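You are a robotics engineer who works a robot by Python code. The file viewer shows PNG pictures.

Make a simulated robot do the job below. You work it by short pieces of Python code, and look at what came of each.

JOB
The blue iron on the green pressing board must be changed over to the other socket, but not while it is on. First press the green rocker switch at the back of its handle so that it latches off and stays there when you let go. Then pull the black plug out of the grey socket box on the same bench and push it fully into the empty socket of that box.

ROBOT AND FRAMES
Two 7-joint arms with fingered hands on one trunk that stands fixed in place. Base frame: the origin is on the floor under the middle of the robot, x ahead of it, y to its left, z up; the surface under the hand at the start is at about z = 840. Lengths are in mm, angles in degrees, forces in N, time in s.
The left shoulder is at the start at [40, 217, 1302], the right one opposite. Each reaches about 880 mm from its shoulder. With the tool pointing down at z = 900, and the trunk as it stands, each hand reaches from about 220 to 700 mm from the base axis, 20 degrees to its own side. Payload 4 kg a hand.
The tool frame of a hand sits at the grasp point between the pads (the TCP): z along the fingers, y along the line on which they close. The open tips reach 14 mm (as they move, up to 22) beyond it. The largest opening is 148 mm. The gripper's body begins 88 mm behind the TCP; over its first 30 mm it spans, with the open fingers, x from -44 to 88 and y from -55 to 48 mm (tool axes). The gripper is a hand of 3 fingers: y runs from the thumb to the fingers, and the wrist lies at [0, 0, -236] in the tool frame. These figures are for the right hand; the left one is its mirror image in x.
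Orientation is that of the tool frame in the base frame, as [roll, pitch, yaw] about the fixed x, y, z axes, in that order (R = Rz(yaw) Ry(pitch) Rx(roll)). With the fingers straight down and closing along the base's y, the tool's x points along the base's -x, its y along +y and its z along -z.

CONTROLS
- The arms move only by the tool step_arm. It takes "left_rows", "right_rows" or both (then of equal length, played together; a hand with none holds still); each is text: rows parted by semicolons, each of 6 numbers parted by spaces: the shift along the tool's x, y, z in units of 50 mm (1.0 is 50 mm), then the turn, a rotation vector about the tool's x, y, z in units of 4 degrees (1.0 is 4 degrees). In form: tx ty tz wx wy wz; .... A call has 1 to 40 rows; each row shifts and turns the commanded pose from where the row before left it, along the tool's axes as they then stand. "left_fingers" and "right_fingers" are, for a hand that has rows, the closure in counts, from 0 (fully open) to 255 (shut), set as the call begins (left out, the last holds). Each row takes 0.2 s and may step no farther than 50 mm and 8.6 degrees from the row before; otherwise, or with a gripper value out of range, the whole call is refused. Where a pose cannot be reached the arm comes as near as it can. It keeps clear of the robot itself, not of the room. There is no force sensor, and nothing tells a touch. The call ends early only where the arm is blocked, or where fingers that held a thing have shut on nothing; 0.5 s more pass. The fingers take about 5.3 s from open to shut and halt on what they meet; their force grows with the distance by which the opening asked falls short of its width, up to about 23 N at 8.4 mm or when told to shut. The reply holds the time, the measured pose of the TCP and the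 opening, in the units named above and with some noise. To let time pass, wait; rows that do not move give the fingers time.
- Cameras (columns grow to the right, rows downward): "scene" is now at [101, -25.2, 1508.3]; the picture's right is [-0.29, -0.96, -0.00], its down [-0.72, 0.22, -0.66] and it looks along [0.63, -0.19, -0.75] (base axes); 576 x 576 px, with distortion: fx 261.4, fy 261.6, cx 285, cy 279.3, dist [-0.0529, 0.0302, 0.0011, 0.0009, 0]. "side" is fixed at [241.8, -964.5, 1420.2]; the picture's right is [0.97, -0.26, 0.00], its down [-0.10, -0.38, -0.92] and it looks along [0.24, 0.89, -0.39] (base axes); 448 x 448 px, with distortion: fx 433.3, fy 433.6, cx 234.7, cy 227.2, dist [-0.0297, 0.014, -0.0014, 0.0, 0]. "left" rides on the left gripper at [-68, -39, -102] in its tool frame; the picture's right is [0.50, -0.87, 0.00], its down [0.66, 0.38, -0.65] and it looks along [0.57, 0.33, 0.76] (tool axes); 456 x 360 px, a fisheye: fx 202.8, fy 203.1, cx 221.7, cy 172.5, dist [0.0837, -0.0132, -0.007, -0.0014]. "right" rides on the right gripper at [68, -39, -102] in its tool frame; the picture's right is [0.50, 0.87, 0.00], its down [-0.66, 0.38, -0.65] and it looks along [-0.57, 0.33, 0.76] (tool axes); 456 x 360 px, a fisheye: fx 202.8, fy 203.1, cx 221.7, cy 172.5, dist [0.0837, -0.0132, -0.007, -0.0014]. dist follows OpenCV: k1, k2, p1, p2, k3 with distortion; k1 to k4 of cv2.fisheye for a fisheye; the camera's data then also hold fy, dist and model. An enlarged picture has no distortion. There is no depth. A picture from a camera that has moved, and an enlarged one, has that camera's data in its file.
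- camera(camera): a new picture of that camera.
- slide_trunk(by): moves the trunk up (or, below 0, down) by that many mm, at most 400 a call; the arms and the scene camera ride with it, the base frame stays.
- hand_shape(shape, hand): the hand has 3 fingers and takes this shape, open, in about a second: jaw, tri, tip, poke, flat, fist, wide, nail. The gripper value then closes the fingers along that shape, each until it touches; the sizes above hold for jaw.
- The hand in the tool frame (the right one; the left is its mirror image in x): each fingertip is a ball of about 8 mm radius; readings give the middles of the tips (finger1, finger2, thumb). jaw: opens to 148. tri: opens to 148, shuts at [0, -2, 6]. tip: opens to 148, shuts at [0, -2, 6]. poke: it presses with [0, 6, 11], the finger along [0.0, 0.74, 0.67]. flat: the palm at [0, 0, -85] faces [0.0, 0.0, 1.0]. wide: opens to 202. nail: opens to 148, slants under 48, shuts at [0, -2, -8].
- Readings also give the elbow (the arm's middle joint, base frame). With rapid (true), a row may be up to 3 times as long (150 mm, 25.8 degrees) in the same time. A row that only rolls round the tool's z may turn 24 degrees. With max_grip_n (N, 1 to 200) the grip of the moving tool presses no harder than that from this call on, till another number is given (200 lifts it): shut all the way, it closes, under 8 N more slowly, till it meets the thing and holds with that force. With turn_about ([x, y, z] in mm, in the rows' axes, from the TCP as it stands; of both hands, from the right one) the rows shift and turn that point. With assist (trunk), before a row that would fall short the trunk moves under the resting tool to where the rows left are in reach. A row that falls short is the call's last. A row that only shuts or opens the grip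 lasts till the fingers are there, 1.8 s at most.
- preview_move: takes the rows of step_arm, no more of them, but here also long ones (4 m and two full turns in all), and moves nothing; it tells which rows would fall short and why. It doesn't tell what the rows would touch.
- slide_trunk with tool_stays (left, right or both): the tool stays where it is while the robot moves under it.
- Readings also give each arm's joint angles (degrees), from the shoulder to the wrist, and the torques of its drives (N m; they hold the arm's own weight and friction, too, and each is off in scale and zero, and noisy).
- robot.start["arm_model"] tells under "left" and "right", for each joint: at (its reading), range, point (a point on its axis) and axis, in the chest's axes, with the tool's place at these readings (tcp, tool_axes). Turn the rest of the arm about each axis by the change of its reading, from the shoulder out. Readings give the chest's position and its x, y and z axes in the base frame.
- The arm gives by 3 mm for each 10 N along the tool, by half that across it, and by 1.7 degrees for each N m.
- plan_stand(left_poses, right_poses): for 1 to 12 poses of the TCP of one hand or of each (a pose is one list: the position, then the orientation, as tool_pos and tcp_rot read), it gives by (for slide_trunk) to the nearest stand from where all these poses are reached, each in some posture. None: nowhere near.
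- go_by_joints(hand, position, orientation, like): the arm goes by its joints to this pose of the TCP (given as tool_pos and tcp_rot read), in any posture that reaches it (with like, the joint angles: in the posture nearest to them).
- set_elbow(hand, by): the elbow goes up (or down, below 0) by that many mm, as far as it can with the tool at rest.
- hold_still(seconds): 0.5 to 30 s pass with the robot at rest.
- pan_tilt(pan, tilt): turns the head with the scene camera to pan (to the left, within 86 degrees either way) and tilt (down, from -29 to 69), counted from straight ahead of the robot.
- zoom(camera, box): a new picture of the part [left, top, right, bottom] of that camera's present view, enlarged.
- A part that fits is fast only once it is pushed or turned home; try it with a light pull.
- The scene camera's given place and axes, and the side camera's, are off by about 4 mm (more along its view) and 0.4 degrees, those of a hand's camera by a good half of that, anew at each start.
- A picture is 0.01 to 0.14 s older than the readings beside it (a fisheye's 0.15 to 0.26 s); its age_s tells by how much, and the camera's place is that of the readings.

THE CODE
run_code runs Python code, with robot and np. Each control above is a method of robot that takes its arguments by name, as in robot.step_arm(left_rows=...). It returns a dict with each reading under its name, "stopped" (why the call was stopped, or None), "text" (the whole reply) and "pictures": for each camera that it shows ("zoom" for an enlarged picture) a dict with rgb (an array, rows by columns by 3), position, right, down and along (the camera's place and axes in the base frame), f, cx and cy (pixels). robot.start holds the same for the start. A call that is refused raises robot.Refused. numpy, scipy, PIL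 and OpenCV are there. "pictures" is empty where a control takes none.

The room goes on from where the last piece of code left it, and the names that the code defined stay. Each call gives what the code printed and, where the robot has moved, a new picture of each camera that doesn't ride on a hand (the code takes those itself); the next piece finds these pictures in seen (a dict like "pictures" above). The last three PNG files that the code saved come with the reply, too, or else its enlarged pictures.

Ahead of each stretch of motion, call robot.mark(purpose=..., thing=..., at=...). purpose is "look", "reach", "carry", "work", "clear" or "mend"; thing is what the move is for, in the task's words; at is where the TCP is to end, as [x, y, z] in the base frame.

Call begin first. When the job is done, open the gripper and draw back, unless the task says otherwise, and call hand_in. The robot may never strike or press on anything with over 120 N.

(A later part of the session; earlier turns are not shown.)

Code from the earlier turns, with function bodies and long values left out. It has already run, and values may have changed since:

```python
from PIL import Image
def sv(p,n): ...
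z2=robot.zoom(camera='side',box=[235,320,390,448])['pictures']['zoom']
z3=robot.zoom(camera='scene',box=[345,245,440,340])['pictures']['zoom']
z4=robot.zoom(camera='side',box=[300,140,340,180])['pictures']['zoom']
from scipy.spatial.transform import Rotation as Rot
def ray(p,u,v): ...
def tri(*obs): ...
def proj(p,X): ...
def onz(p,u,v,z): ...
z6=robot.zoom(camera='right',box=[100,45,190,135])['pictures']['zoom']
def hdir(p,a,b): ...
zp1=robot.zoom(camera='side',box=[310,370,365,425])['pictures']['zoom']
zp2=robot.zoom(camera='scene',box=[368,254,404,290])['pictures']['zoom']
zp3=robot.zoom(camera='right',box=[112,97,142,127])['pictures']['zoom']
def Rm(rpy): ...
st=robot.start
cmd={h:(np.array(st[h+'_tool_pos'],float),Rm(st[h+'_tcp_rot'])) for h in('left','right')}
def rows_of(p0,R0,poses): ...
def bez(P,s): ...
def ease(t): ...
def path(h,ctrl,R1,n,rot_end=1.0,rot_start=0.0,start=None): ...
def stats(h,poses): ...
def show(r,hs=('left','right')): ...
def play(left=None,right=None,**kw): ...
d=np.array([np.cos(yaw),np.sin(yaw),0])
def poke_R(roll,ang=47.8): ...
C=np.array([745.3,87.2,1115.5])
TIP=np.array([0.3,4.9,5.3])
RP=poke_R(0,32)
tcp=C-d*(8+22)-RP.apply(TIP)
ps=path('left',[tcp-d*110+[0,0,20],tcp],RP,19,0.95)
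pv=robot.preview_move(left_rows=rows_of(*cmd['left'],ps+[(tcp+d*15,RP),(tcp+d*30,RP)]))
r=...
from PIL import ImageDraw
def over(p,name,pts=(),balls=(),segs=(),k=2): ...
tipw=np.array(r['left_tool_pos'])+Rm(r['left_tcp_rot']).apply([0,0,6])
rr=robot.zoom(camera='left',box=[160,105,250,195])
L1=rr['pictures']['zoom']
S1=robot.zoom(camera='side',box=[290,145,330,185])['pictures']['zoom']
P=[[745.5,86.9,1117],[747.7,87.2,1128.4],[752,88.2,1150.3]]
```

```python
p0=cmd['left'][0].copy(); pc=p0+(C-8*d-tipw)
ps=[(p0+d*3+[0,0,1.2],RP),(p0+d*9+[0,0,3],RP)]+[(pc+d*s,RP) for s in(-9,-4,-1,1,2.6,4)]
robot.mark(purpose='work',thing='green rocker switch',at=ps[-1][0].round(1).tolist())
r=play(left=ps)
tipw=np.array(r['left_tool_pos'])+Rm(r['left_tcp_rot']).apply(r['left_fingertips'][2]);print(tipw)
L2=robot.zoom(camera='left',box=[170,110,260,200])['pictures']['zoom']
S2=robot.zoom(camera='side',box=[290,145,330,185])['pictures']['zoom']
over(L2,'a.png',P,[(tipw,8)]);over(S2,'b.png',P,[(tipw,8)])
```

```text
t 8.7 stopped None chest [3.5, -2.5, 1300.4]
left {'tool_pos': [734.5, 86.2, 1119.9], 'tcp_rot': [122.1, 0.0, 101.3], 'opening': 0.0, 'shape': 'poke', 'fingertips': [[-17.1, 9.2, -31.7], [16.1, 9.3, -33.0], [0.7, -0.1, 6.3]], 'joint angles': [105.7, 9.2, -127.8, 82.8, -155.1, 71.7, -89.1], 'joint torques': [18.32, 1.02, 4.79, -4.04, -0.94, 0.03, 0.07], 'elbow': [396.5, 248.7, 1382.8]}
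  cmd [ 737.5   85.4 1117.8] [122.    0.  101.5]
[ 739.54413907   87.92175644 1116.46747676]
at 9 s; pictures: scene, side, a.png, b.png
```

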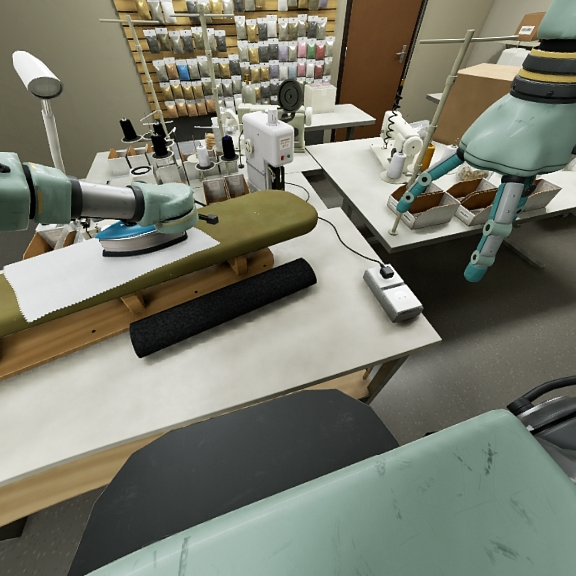

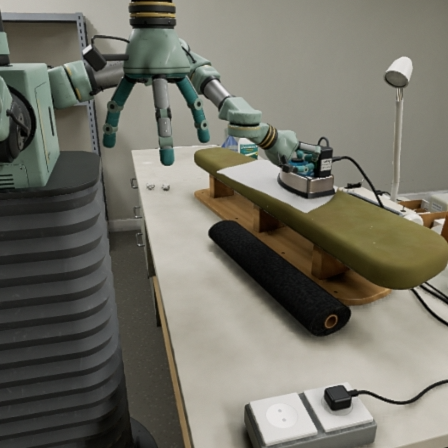

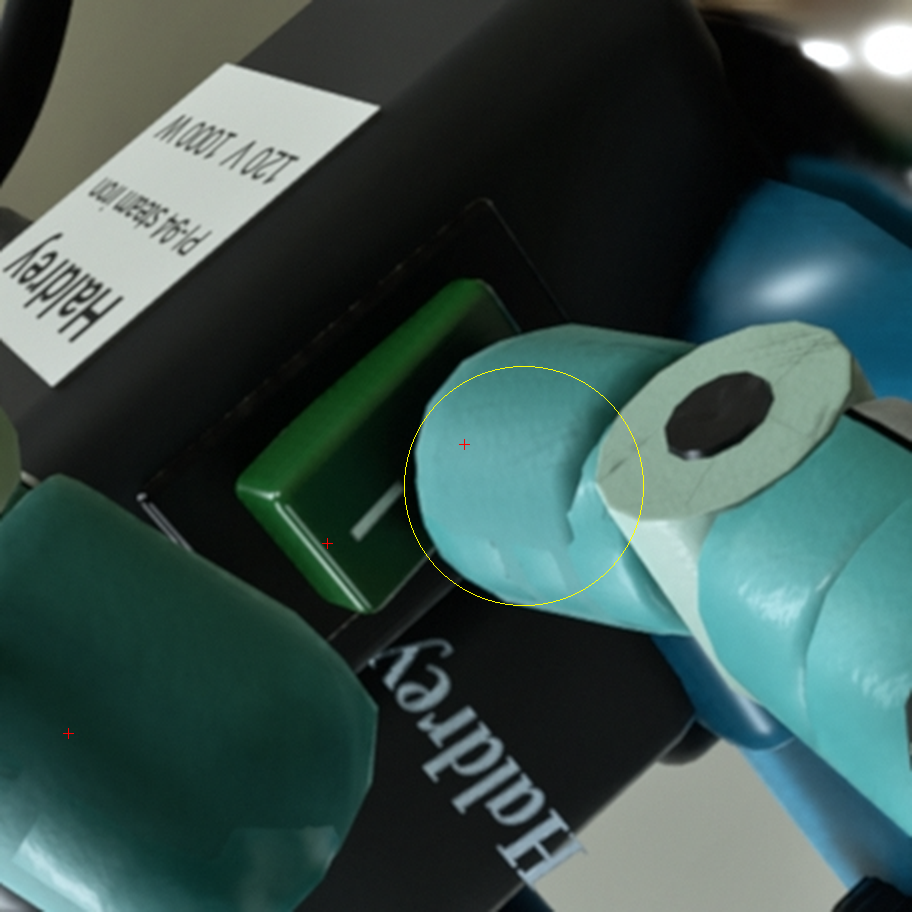

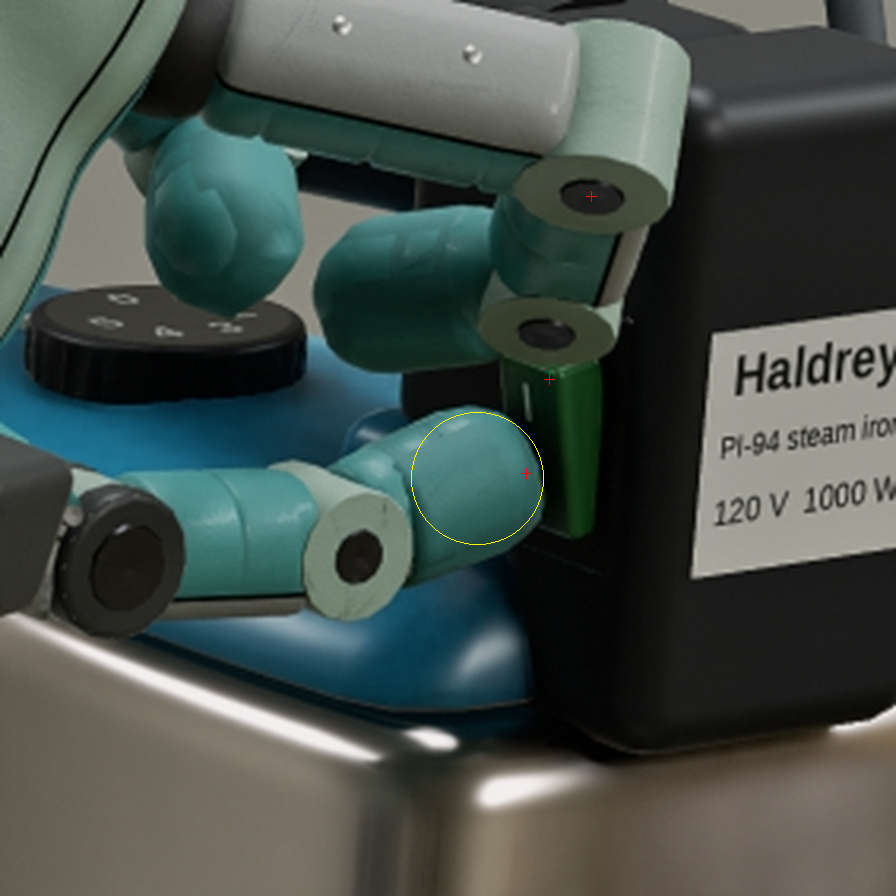

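```python
from scipy.optimize import least_squares
from scipy.spatial import ConvexHull
def fib(n):
    i=np.arange(n)+.5;ph=np.arccos(1-2*i/n);th=np.pi*(1+5**.5)*i
    return np.stack([np.cos(th)*np.sin(ph),np.sin(th)*np.sin(ph),np.cos(ph)],1)
FB=fib(600)
def rbox(c,h,rho,R=Rot.identity()):
    cs=np.array([[a,b,e] for a in(-1,1) for b in(-1,1) for e in(-1,1)])*(np.array(h)-rho)
    return R.apply((cs[:,None]+rho*FB[None]).reshape(-1,3))+c
def sild(p,X,uv):
    H=ConvexHull(proj(p,X));uv=np.array(uv,float)
    return (uv@H.equations[:,:2].T+H.equations[:,2]).max(1)*((X.mean(0)-p['position'])@p['along'])/p['f']
def silsegs(p,X):
    H=ConvexHull(proj(p,X));v=H.vertices;return [(X[a],X[b]) for a,b in zip(v,np.roll(v,1))]
sil=[(zp1,[(134,143),(190,132),(255,121),(278,133),(303,170),(338,228),(336,270),(331,295),(318,307),(250,321),(190,333),(175,327),(145,282),(113,228),(113,200),(118,162)]),
(zp2,[(213,224),(290,205),(330,198),(344,206),(380,251),(415,298),(411,328),(392,363),(380,372),(330,384),(272,397),(254,389),(220,342),(183,292),(186,272),(203,235)]),
(zp3,[(212,160),(260,177),(305,198),(313,212),(305,255),(296,290),(275,315),(262,317),(180,286),(164,268),(172,220),(181,186),(198,167)])]
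def res(x):
    X=rbox(x[:3],x[3:6],x[6]);return np.concatenate([sild(p,X+x[7+2*i]*p['right']+x[8+2*i]*p['down'],uv) for i,(p,uv) in enumerate(sil)]+[x[7:]*0.05])
s=least_squares(res,[540,-495,901,16,17,11,4,0,0,0,0,0,0],diff_step=None);print(s.x.round(2),np.abs(s.fun).mean())
RG=Rm([180,0,90]);G=np.array([540.2,-495.5,0])
for nm,ctrl in [('a',[[303,-338,1100],[540,-495,1100],[540,-495,960]]),('b',[[303,-338,1000],[540,-495,1060],[540,-495,960]]),('c',[[330,-400,1080],[540,-495,1040],[540,-495,960]]),('d',[[540,-495,960]]),('e',[[303,-338,1020],[540,-495,960]])]:
    ps=path('right',ctrl,RG,20,0.95)
    ps+= [(np.array(q,float),RG) for q in([540,-495,930],[540,-495,905],[540,-495,940],[493,-495,940],[446,-495,940],[446,-495,900])]
    print(nm,stats('right',ps),robot.preview_move(right_rows=rows_of(*cmd['right'],ps))['text'])
print(robot.plan_stand(right_poses=[[540,-495,905,180,0,90],[446,-495,895,180,0,90],[540,-495,960,180,0,90]])['text'])
```

```text
[ 5.4378e+02 -4.9640e+02  8.9682e+02  1.8140e+01  1.6900e+01  1.1980e+01
  6.0600e+00 -4.7600e+00 -2.1800e+00  3.8100e+00 -2.2900e+00  2.4000e-01
  1.2500e+00] 0.1597211426318462
a (np.float64(47.0), np.float64(7.4)) right hand would fall short: row 18, 19, 21, 22 (row 18: joint 1, 2 at its end (1 is at the shoulder); short by 13.0 mm and 2.0 degrees; another posture of the arm reaches the last pose; with assist the robot looks for a place from which the rows are in reach)
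right fingertips at the last pose, as now bent (base frame): [[484.0, -423.0, 895.0], [484.0, -565.0, 895.0], [361.0, -494.0, 895.0]]
b (np.float64(47.0), np.float64(7.4)) right hand would fall short: row 17, 18, 19, 21, 22 (row 17: joint 1 at its end (1 is at the shoulder); short by 7.0 mm and 2.0 degrees; another posture of the arm reaches the last pose; with assist the robot looks for a place from which the rows are in reach)
right fingertips at the last pose, as now bent (base frame): [[484.0, -423.0, 895.0], [484.0, -565.0, 896.0], [361.0, -494.0, 896.0]]
c (np.float64(47.0), np.float64(7.4)) right hand would fall short: row 17, 18, 20, 21, 22 (row 17: joint 1, 2 at its end (1 is at the shoulder); short by 7.0 mm and 2.0 degrees; another posture of the arm reaches the last pose; with assist the robot looks for a place from which the rows are in reach)
right fingertips at the last pose, as now bent (base frame): [[484.0, -424.0, 895.0], [484.0, -566.0, 896.0], [361.0, -494.0, 896.0]]
d (np.float64(47.0), np.float64(7.4)) right hand would fall short: row 18, 19, 21, 22 (row 18: joint 1, 2 at its end (1 is at the shoulder); short by 6.0 mm and 1.0 degrees; another posture of the arm reaches the last pose; with assist the robot looks for a place from which the rows are in reach)
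right fingertips at the last pose, as now bent (base frame): [[484.0, -423.0, 895.0], [484.0, -565.0, 896.0], [361.0, -494.0, 896.0]]
e (np.float64(47.0), np.float64(7.4)) right hand would fall short: row 18, 19, 21, 22 (row 18: joint 1, 2 at its end (1 is at the shoulder); short by 5.0 mm and 1.0 degrees; another posture of the arm reaches the last pose; with assist the robot looks for a place from which the rows are in reach)
right fingertips at the last pose, as now bent (base frame): [[484.0, -424.0, 895.0], [484.0, -566.0, 895.0], [361.0, -494.0, 896.0]]
by: -100.0
at 9 s; pictures: scene, side
```

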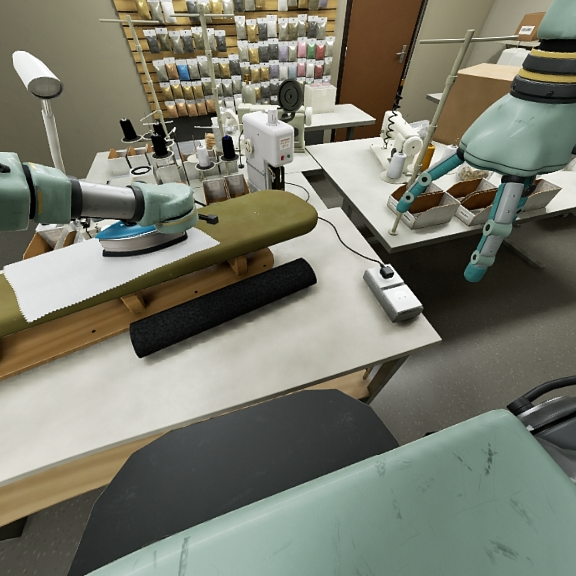

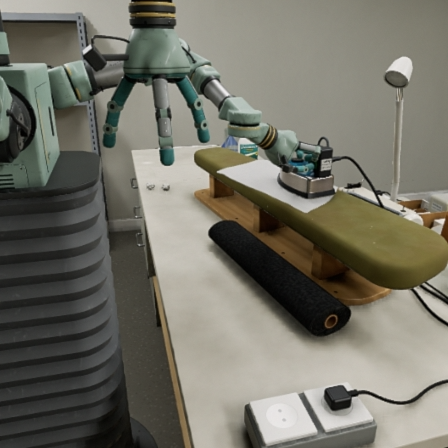

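```python
AM=robot.start['arm_model'];CP=np.array(st['chest position']);CA=np.array(st['chest axes']).T
def fk(h,q,full=False):
    m=AM[h];R=np.eye(3);t=np.zeros(3);pts=[];axs=[]
    for i in range(7):
        p=np.array(m['point'][i]);a=np.array(m['axis'][i]);a=a/np.linalg.norm(a)
        pts.append(CP+CA@(R@p+t));axs.append(CA@R@a)
        Ri=Rot.from_rotvec(a*np.radians(q[i]-m['at'][i])).as_matrix()
        t=R@(p-Ri@p)+t;R=R@Ri
    P_=CP+CA@(R@np.array(m['tcp'])+t);Q=Rot.from_matrix(CA@R@np.array(m['tool_axes']).T)
    return (P_,Q,np.array(pts),np.array(axs)) if full else (P_,Q)
print(fk('left',r['left_joint angles'])[0],r['left_tool_pos'])
q0=np.array(st['right_joint angles']);rg=np.array(AM['right']['range'])
def ik(h,p,R,qs,ez=None):
    def f(q):
        P_,Q,pts,_=fk(h,q,True)
        return np.concatenate([P_-p,(Q*R.inv()).as_rotvec(degrees=True)*5,[(pts[3][2]-ez)*0.1 if ez else 0],(q-qs)*1e-3])
    s=least_squares(f,qs,bounds=(rg[:,0],rg[:,1]));return s.x,np.abs(s.fun[:6]).max()
for tgt in ([530,-490,1020],):
  for ez in (1250,1300,1340,1380,1420):
    q,e=ik('right',np.array(tgt),RG,np.array([70,50,-60,60,-90,90,60.]),ez)
    print(ez,q.round(0),round(e,2),fk('right',q,True)[2][3].round(0))
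    print('   ',[ (fk('right',q0+(q-q0)*s)[0].round(0).tolist(),round(np.degrees(np.arccos(-fk('right',q0+(q-q0)*s)[1].as_matrix()[2,2])))) for s in (.2,.4,.6,.8)])
```

```text
[ 730.4277397    88.30169463 1124.18379247] [734.5, 86.2, 1119.9]
1250 [  74.   58.  -70.   70. -137.  113.  153.] 0.0 [ 251. -511. 1250.]
    [([333.0, -430.0, 1270.0], 11), ([365.0, -499.0, 1202.0], 18), ([409.0, -519.0, 1113.0], 19), ([466.0, -504.0, 1042.0], 13)]
1300 [  91.   58. -101.   70. -115.   96.  162.] 0.0 [ 255. -513. 1300.]
    [([328.0, -426.0, 1260.0], 13), ([362.0, -480.0, 1180.0], 22), ([410.0, -483.0, 1087.0], 24), ([468.0, -468.0, 1022.0], 17)]
1340 [ 104.   55. -126.   70.  -98.   84.  165.] 0.0 [ 264. -504. 1340.]
    [([324.0, -420.0, 1249.0], 16), ([361.0, -457.0, 1158.0], 28), ([414.0, -440.0, 1062.0], 31), ([470.0, -428.0, 1002.0], 22)]
1380 [ 113.   50. -147.   70.  -79.   72.  165.] 0.02 [ 278. -484. 1377.]
    [([321.0, -411.0, 1237.0], 20), ([362.0, -425.0, 1136.0], 35), ([415.0, -386.0, 1037.0], 39), ([467.0, -381.0, 979.0], 27)]
1420 [ 113.   50. -147.   70.  -79.   72.  165.] 0.22 [ 278. -484. 1377.]
    [([321.0, -411.0, 1237.0], 20), ([362.0, -425.0, 1136.0], 35), ([415.0, -386.0, 1038.0], 39), ([467.0, -381.0, 979.0], 27)]
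at 9 s; pictures: none, as the robot has not moved
```

```python
ring=[(zp1,[(112,203),(96,228),(91,255),(100,290),(130,325),(180,357),(250,370),(310,355),(342,323),(349,295),(341,260)]),
(zp2,[(187,266),(165,290),(159,320),(175,360),(215,396),(265,419),(315,427),(370,415),(400,390),(407,365)]),
(zp3,[(170,218),(167,190),(180,160),(205,144),(230,142),(270,153),(310,183),(333,220),(339,250),(327,283),(295,300)])]
def circ(p,uv,z):
    X=np.array([onz(p,u,v,z) for u,v in uv])[:,:2]
    s=least_squares(lambda x:np.linalg.norm(X-x[:2],axis=1)-x[2],[*X.mean(0),20]);return s.x,np.abs(s.fun).max()
offs=[]
for p,uv in ring:
    c,e=circ(p,uv,890.5);print(c.round(2),round(e,2));offs.append(np.array([c[0],c[1],890.5]))
def res(x):
    X=rbox(x[:3],x[3:6],x[6]);return np.concatenate([sild(p,X+offs[i],uv) for i,(p,uv) in enumerate(sil)])
s=least_squares(res,[0,0,11,16,17,11,4]);print(s.x.round(2),np.abs(s.fun).mean())
PL=s.x.copy()
for i,(p,uv) in enumerate(sil): over(p,'abc'[i]+'.png',segs=silsegs(p,rbox(PL[:3],PL[3:6],PL[6])+offs[i]),k=1)
for p,a,b in[(z2,(128,299),(141,326)),(z3,(328,322),(362,313)),(z6,(245,226),(213.5,209.5))]:
    A,B=onz(p,*a,890.5),onz(p,*b,890.5);print(A.round(1),B.round(1),((A+B)/2).round(1))
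RG=Rm([180,0,240])
for ez in (1220,1250,1280):
    q,e=ik('right',np.array([535,-495,1030]),RG,np.array([70,50,-60,60,-90,90,0.]),ez)
    print(ez,q.round(0),round(e,2),fk('right',q,True)[2][3].round(0))
    print('   ',[ (fk('right',q0+(q-q0)*s)[0].round(0).tolist(),round(np.degrees(np.arccos(-fk('right',q0+(q-q0)*s)[1].as_matrix()[2,2])))) for s in (.2,.4,.6,.8)])
for yw in (210,240):
    ps=path('right',[[380,-400,1080],[540,-497,1040],[540,-497,960]],Rm([180,0,yw]),20,0.95)
    ps+= [(np.array(q,float),Rm([180,0,yw])) for q in([540,-495,930],[540,-495,905],[540,-495,940],[493,-495,940],[446,-495,940],[446,-495,900])]
    print(yw,robot.preview_move(right_rows=rows_of(*cmd['right'],ps))['text'])
```

```text
[ 537.64 -497.42   25.23] 0.26
[ 541.26 -497.63   25.25] 0.23
[ 541.84 -494.84   24.82] 0.32
[ 0.    0.16 11.64 17.98 16.75 11.87  5.91] 0.20877586183813115
[ 443.3 -487.1  890.5] [ 443.5 -506.3  890.5] [ 443.4 -496.7  890.5]
[ 447.  -487.3  890.5] [ 446.9 -506.8  890.5] [ 446.9 -497.1  890.5]
[ 448.1 -485.8  890.5] [ 448.3 -504.6  890.5] [ 448.2 -495.2  890.5]
1220 [  65.   54.  -50.   68. -156.  127.   -9.] 0.0 [ 259. -498. 1220.]
    [([338.0, -437.0, 1278.0], 11), ([370.0, -515.0, 1217.0], 17), ([412.0, -545.0, 1130.0], 16), ([470.0, -528.0, 1058.0], 11)]
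1250 [  74.   57.  -68.   68. -140.  116.   -0.] 0.0 [ 256. -507. 1250.]
    [([334.0, -433.0, 1273.0], 12), ([367.0, -504.0, 1206.0], 18), ([412.0, -526.0, 1118.0], 19), ([470.0, -511.0, 1049.0], 13)]
1280 [  84.   58.  -86.   68. -126.  106.    6.] 0.0 [ 256. -511. 1280.]
    [([331.0, -430.0, 1267.0], 13), ([364.0, -492.0, 1194.0], 20), ([412.0, -505.0, 1104.0], 22), ([471.0, -491.0, 1038.0], 15)]
210 right hand would fall short: row 17, 18, 20, 21, 22 (row 17: joint 1, 2 at its end (1 is at the shoulder); short by 9.0 mm and 1.0 degrees; another posture of the arm reaches the last pose; with assist the robot looks for a place from which the rows are in reach)
right fingertips at the last pose, as now bent (base frame): [[361.0, -494.0, 896.0], [484.0, -423.0, 895.0], [484.0, -565.0, 895.0]]
240 right hand would fall short: row 17, 18, 20, 21, 22 (row 17: joint 1, 2 at its end (1 is at the shoulder); short by 9.0 mm and 1.0 degrees; another posture of the arm reaches the last pose; with assist the robot looks for a place from which the rows are in reach)
right fingertips at the last pose, as now bent (base frame): [[372.0, -536.0, 896.0], [443.0, -413.0, 895.0], [514.0, -536.0, 895.0]]
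at 9 s; pictures: scene, side, a.png, b.png, c.png
```

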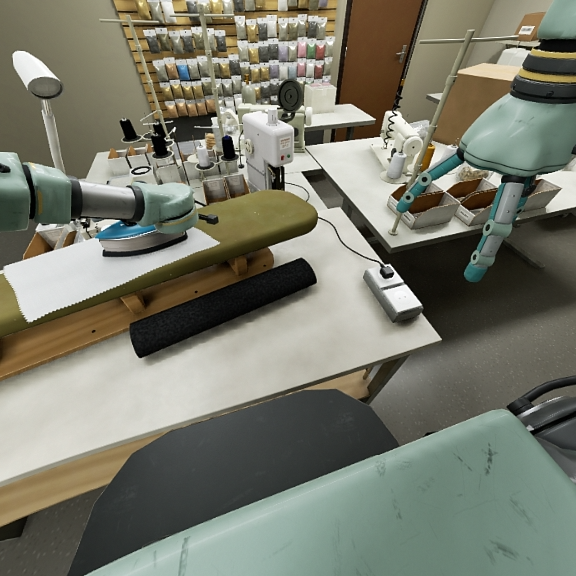

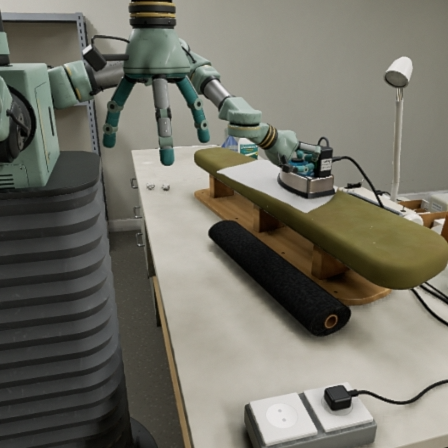

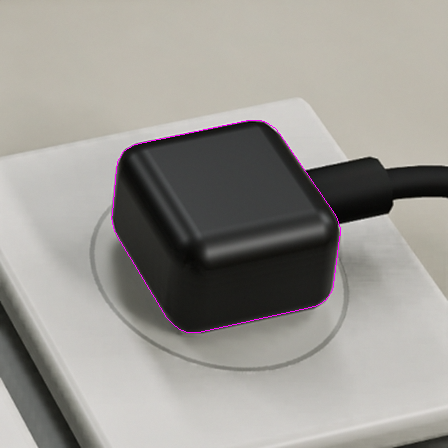

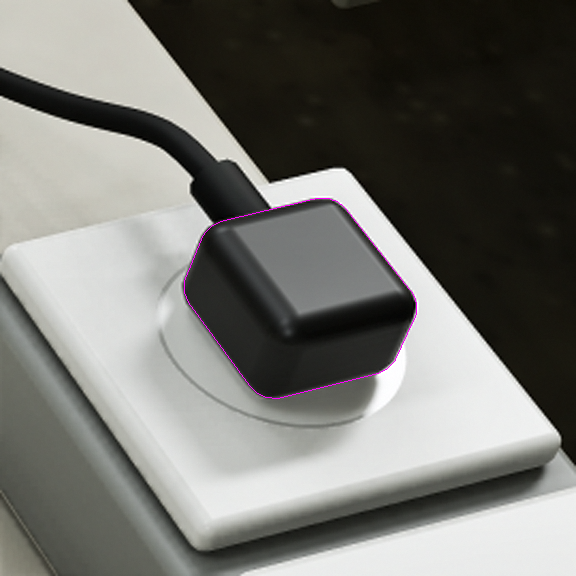

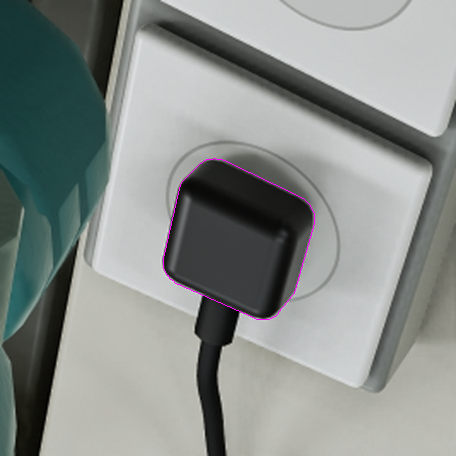

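```python
p0=cmd['left'][0].copy(); e=p0-d*130+[0,0,50]
RL=poke_R(0,45)
ps=path('left',[p0-d*70,e],RL,9,1.0,0.25)
pv=robot.preview_move(left_rows=rows_of(*cmd['left'],ps)); print(stats('left',ps),pv['text'])
if 'every row' in pv['text']:
    robot.mark(purpose='clear',thing='green rocker switch',at=e.round(1).tolist())
    r=play(left=ps)
    S3=robot.zoom(camera='side',box=[300,140,340,180])['pictures']['zoom']
    Image.fromarray(np.hstack([z4['rgb'],S3['rgb']])).save('a.png')
```

```text
(np.float64(24.2), np.float64(3.0)) every row is in reach
left fingertips at the last pose, as now bent (base frame): [[597.0, 41.0, 1200.0], [589.0, 73.0, 1200.0], [613.0, 62.0, 1166.0]]
t 11.0 stopped None chest [3.5, -2.4, 1300.4]
left {'tool_pos': [608.6, 59.7, 1169.1], 'tcp_rot': [134.9, 0.0, 101.3], 'opening': 0.0, 'shape': 'poke', 'fingertips': [[-17.1, 9.2, -31.7], [16.1, 9.3, -33.0], [0.6, 1.3, 5.7]], 'joint angles': [119.1, 12.1, -122.1, 105.5, -138.9, 82.6, -91.8], 'joint torques': [16.64, 1.36, 5.71, -2.99, -0.5, 0.16, 0.06], 'elbow': [365.5, 269.5, 1465.2]}
  cmd [ 610.1   59.5 1167.8] [135.    0.  101.5]
at 11 s; pictures: scene, side, a.png
```

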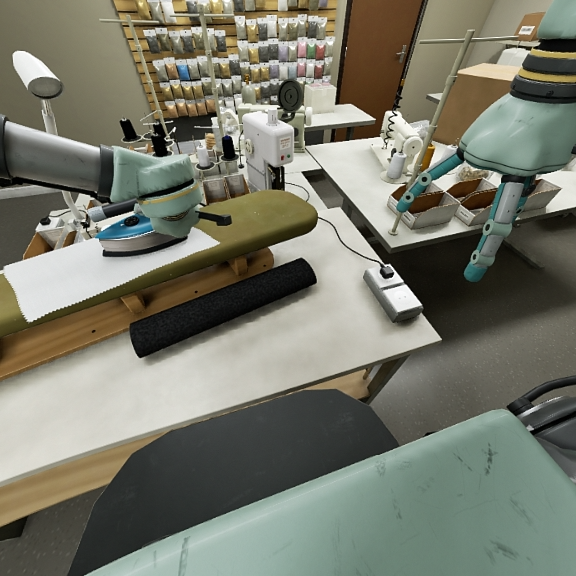

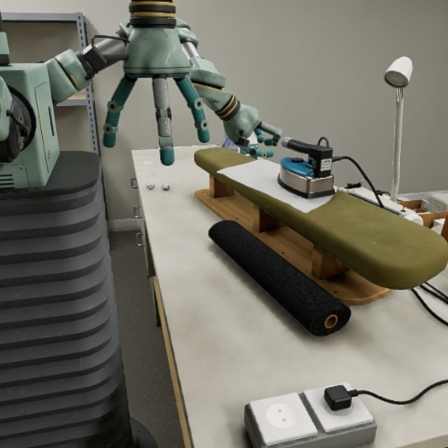

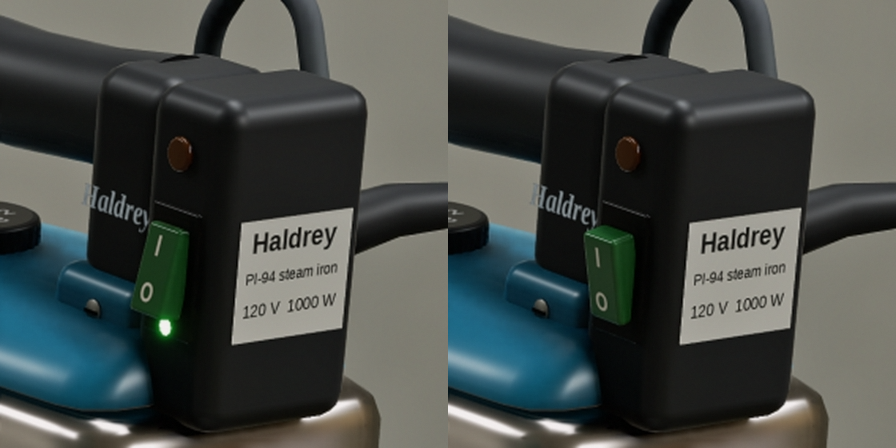

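```python
robot.mark(purpose='reach',thing='black plug',at=[540.5,-499.5,908])
r=robot.go_by_joints(hand='right',position=[538,-499.5,1030],orientation=[180,0,-120],like=[79,57,-77,68,-133,111,3])
cmd['right']=(np.array([538,-499.5,1030.]),RG); show(r)
H1=robot.zoom(camera='right',box=[130,20,330,220])['pictures']['zoom']
over(H1,'a.png',[[446.2,-486,890.5],[446.2,-505.2,890.5]],segs=silsegs(H1,rbox(PL[:3],PL[3:6],PL[6])+[540.3,-495.9,890.5]))
b=robot.camera(camera='right')['pictures']['right']; sv(b,'b.png')
```

```text
t 15.8 stopped None chest [5.1, -3.0, 1301.6]
left {'tool_pos': [608.8, 59.7, 1169.1], 'tcp_rot': [134.9, 0.0, 101.3], 'opening': 0.0, 'shape': 'poke', 'fingertips': [[-17.1, 9.2, -31.7], [16.1, 9.3, -33.0], [0.6, 1.3, 5.7]], 'joint angles': [119.2, 12.1, -122.1, 105.8, -138.9, 82.8, -91.5], 'joint torques': [16.2, 1.59, 5.64, -2.99, -0.57, 0.06, 0.06], 'elbow': [362.6, 266.1, 1466.6]}
  cmd [ 610.1   59.5 1167.8] [135.    0.  101.5]
right {'tool_pos': [537.9, -499.4, 1029.6], 'tcp_rot': [179.7, -0.2, -119.9], 'opening': 148.0, 'shape': 'jaw', 'fingertips': [[70.8, 40.6, 6.7], [-71.1, 40.7, 5.7], [-0.2, -81.6, 6.3]], 'joint angles': [79.2, 58.2, -77.3, 68.0, -132.8, 111.2, 2.8], 'joint torques': [15.16, 3.76, 4.22, 0.32, -0.02, 0.1, 0.0], 'elbow': [254.9, -511.0, 1269.0]}
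  cmd [ 538.  -499.5 1030. ] [ 180.    0. -120.]
at 16 s; pictures: scene, side, a.png, b.png
```

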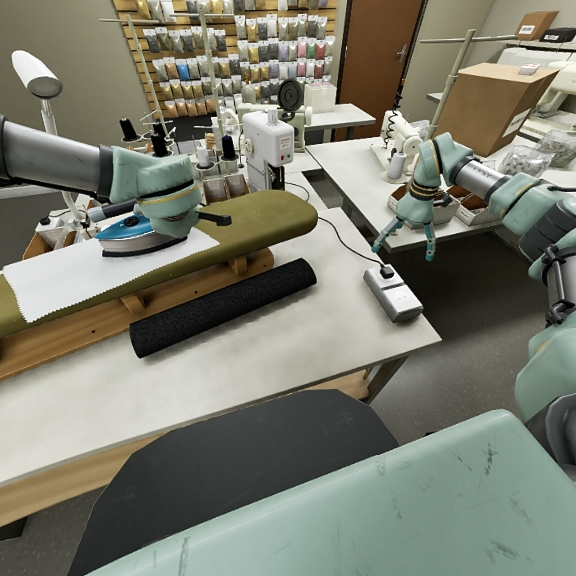

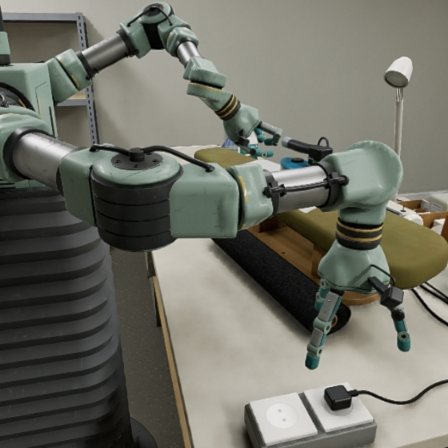

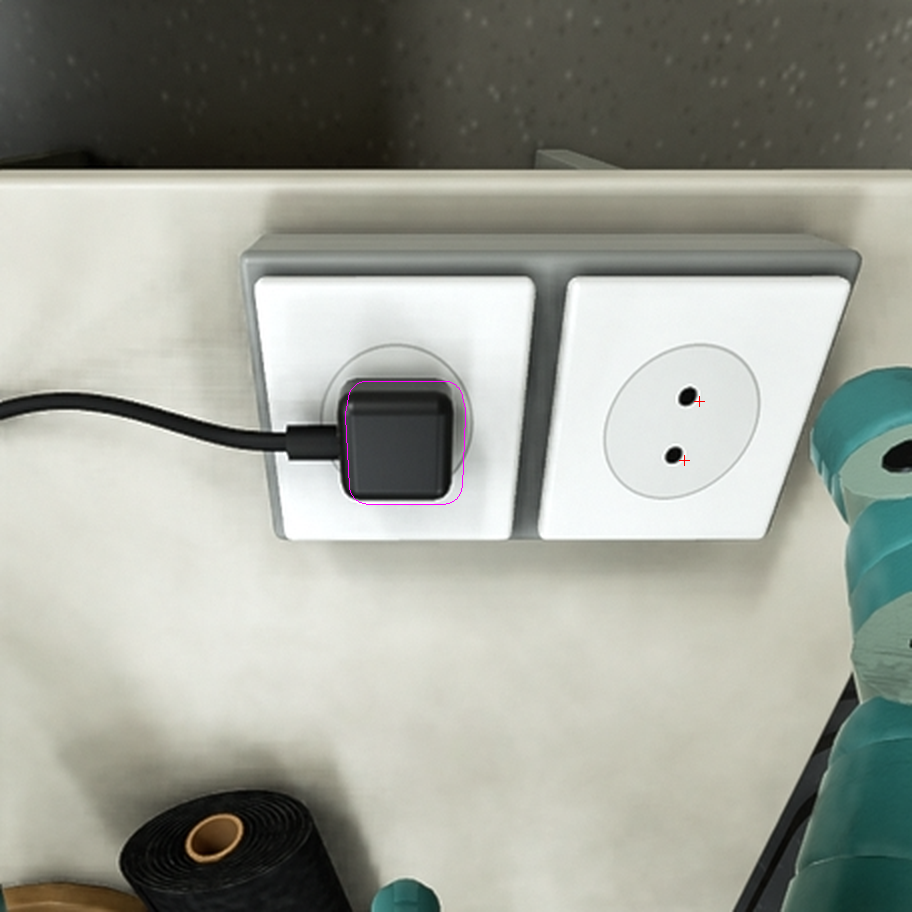

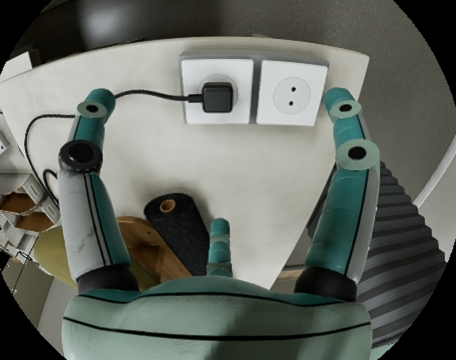

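```python
print(onz(H1,688/2,396/2,890.5),onz(H1,673.5/2,455/2,890.5))
ps=path('right',[[542,-500.5,980],[542,-500.5,934]],RG,15)
pv=robot.preview_move(right_rows=rows_of(*cmd['right'],ps+[(np.array(q,float),RG) for q in([542,-500,905],[542,-500,940],[495,-500,940],[448,-500,940],[448,-500,895])])); print(pv['text'])
def tips(r,h='right'): return np.array(r[h+'_tool_pos'])+Rm(r[h+'_tcp_rot']).apply(r[h+'_fingertips'])
if 'every row' in pv['text']:
    r=play(right=ps,right_fingers=150)
    T=tips(r);print(T.round(1))
    H2=robot.zoom(camera='right',box=[130,50,310,230])['pictures']['zoom']
    S4=robot.zoom(camera='side',box=[295,345,385,435])['pictures']['zoom']
    C4=robot.zoom(camera='scene',box=[362,240,414,292])['pictures']['zoom']
    for p,n in((H2,'a'),(S4,'b'),(C4,'c')):
        over(p,n+'.png',balls=[(t,8) for t in T],segs=silsegs(p,rbox(PL[:3],PL[3:6],PL[6])+[542,-496.5,890.5]))
```

```text
[ 450.14862041 -506.76324839  890.5       ] [ 450.19601299 -487.82646111  890.5       ]
every row is in reach
right fingertips at the last pose, as now bent (base frame): [[377.0, -541.0, 889.0], [448.0, -418.0, 889.0], [519.0, -541.0, 889.0]]
t 19.5 stopped None chest [5.0, -3.0, 1301.6]
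right {'tool_pos': [541.6, -499.9, 932.9], 'tcp_rot': [-180.0, -0.1, -120.0], 'opening': 60.6, 'shape': 'jaw', 'fingertips': [[32.6, 19.3, 5.6], [-32.6, 18.8, 6.7], [0.0, -38.6, 6.3]], 'joint angles': [67.5, 54.6, -74.1, 61.6, -130.0, 97.6, 6.3], 'joint torques': [15.25, 5.51, 3.78, 0.05, 0.09, 0.02, -0.05], 'elbow': [257.0, -499.6, 1221.2]}
  cmd [ 542.  -500.5  934. ] [ 180.    0. -120.]
[[ 508.6 -518.5  927.4]
 [ 541.6 -462.3  926.1]
 [ 575.  -519.2  926.6]]
at 19 s; pictures: scene, side, a.png, b.png, c.png
```

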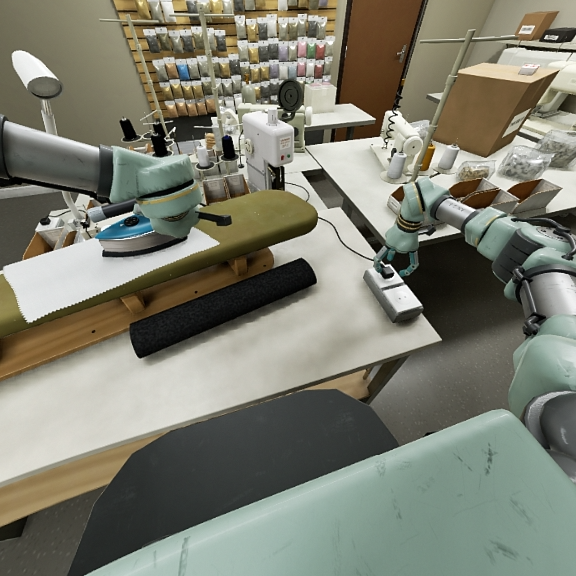

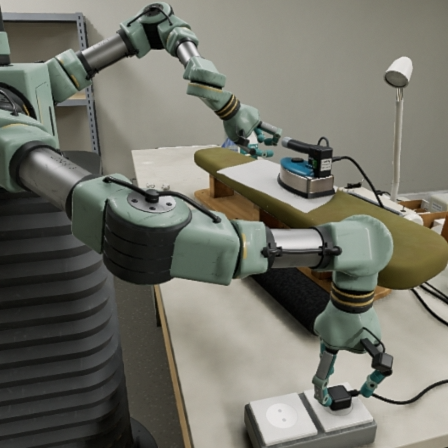

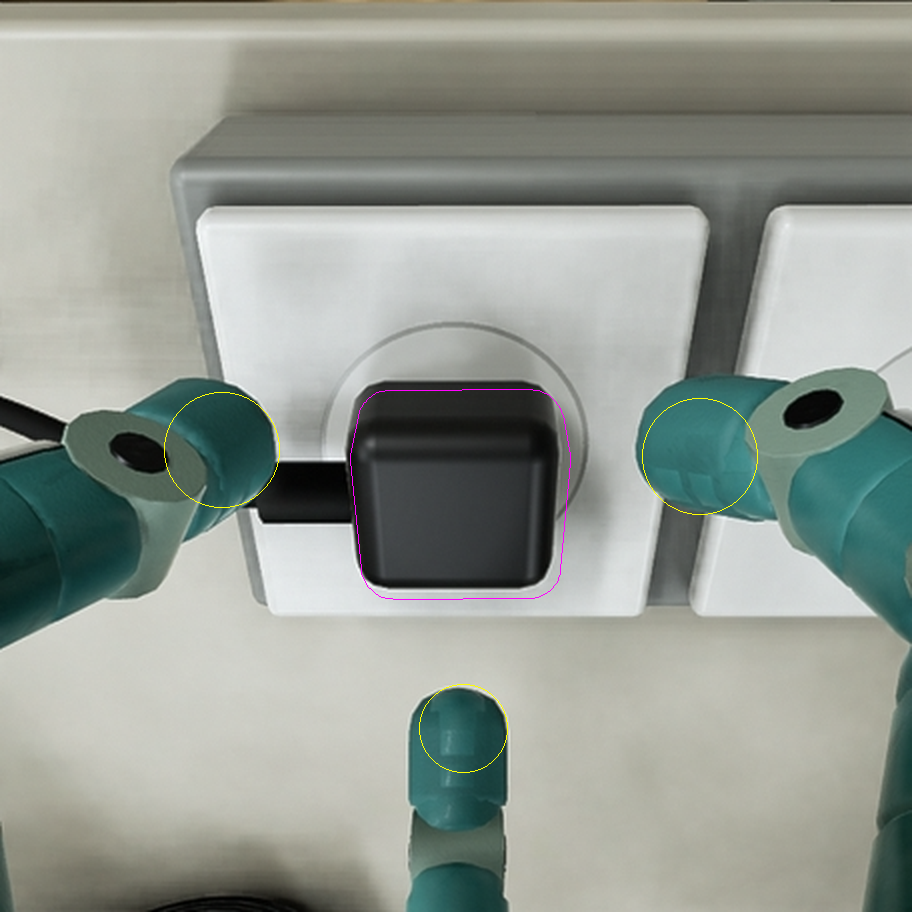

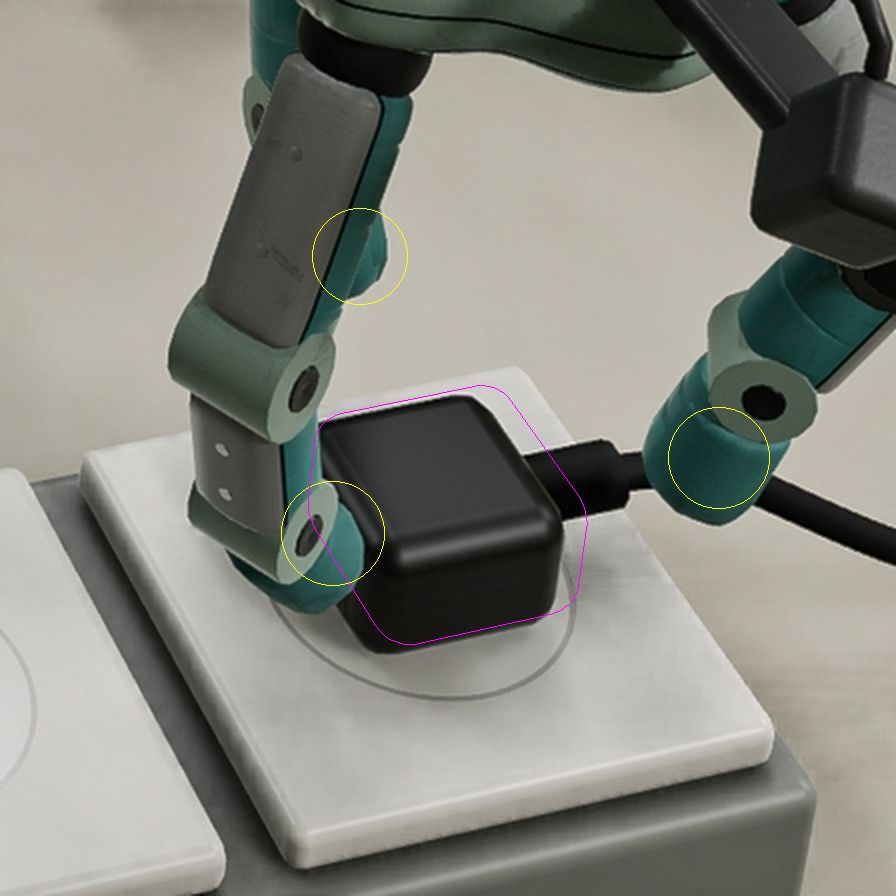

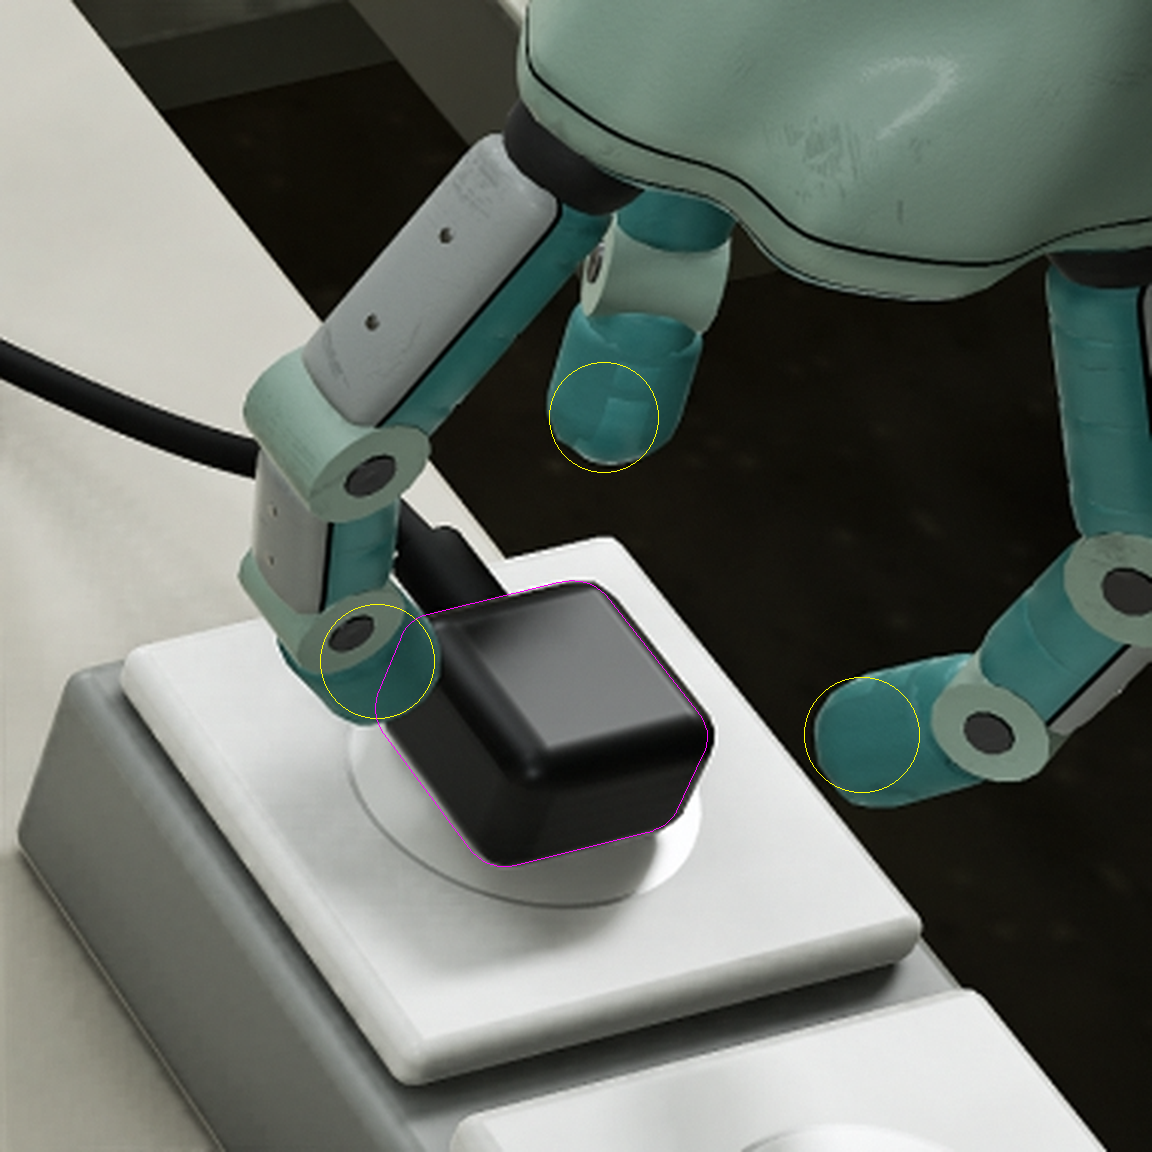

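```python
ringH2=[(u/2-.25,v/2-.25) for u,v in [(323,440),(330,400),(360,358),(400,333),(455,324),(510,333),(555,362),(580,400),(587,445),(578,490),(562,515)]]
ringH1=[(u/2-.25,v/2-.25) for u,v in [(321,415),(331,382),(355,356),(395,344),(435,354),(462,380),(473,420),(465,455)]]
for z in (888,889,890,891,892): print(z,circ(H2,ringH2,z)[0].round(2),circ(H1,ringH1,z)[0].round(2))
print(tri((H1,257/2,277/2),(H2,200/2,207/2)),tri((H1,534/2,277/2),(H2,708/2,206/2)))
ps=path('right',[[542.5,-501.4,920],[542.5,-501.4,909]],RG,6)
r=play(right=ps,right_fingers=163)
H3=robot.zoom(camera='right',box=[130,60,310,240])['pictures']['zoom']
S5=robot.zoom(camera='side',box=[305,360,375,430])['pictures']['zoom']
C5=robot.zoom(camera='scene',box=[366,250,410,294])['pictures']['zoom']
for p,n in((H3,'a'),(S5,'b'),(C5,'c')): over(p,n+'.png')
```

```text
888 [ 543.02 -497.01   25.02] [ 543.16 -496.47   24.96]
889 [ 543.01 -497.57   24.85] [ 543.15 -496.81   24.86]
890 [ 543.   -498.13   24.68] [ 543.14 -497.15   24.76]
891 [ 542.99 -498.68   24.51] [ 543.12 -497.49   24.65]
892 [ 542.98 -499.24   24.34] [ 543.11 -497.83   24.55]
(array([ 585.7, -537.1,  876.4]), [0.3, 0.3]) (array([ 501.2, -538. ,  879.9]), [0.4, 0.4])
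t 21.0 stopped None chest [5.1, -3.0, 1301.6]
right {'tool_pos': [541.2, -500.9, 907.5], 'tcp_rot': [-180.0, -0.1, -120.0], 'opening': 51.2, 'shape': 'jaw', 'fingertips': [[29.7, 17.6, 6.5], [-29.1, 16.9, 5.6], [-0.2, -34.3, 6.0]], 'joint angles': [65.0, 53.0, -73.5, 58.8, -129.3, 94.4, 6.3], 'joint torques': [14.47, 6.01, 3.92, 0.05, 0.04, -0.03, -0.02], 'elbow': [262.4, -492.5, 1207.2]}
  cmd [ 542.5 -501.4  909. ] [-180.    0. -120.]
at 21 s; pictures: scene, side, a.png, b.png, c.png
```

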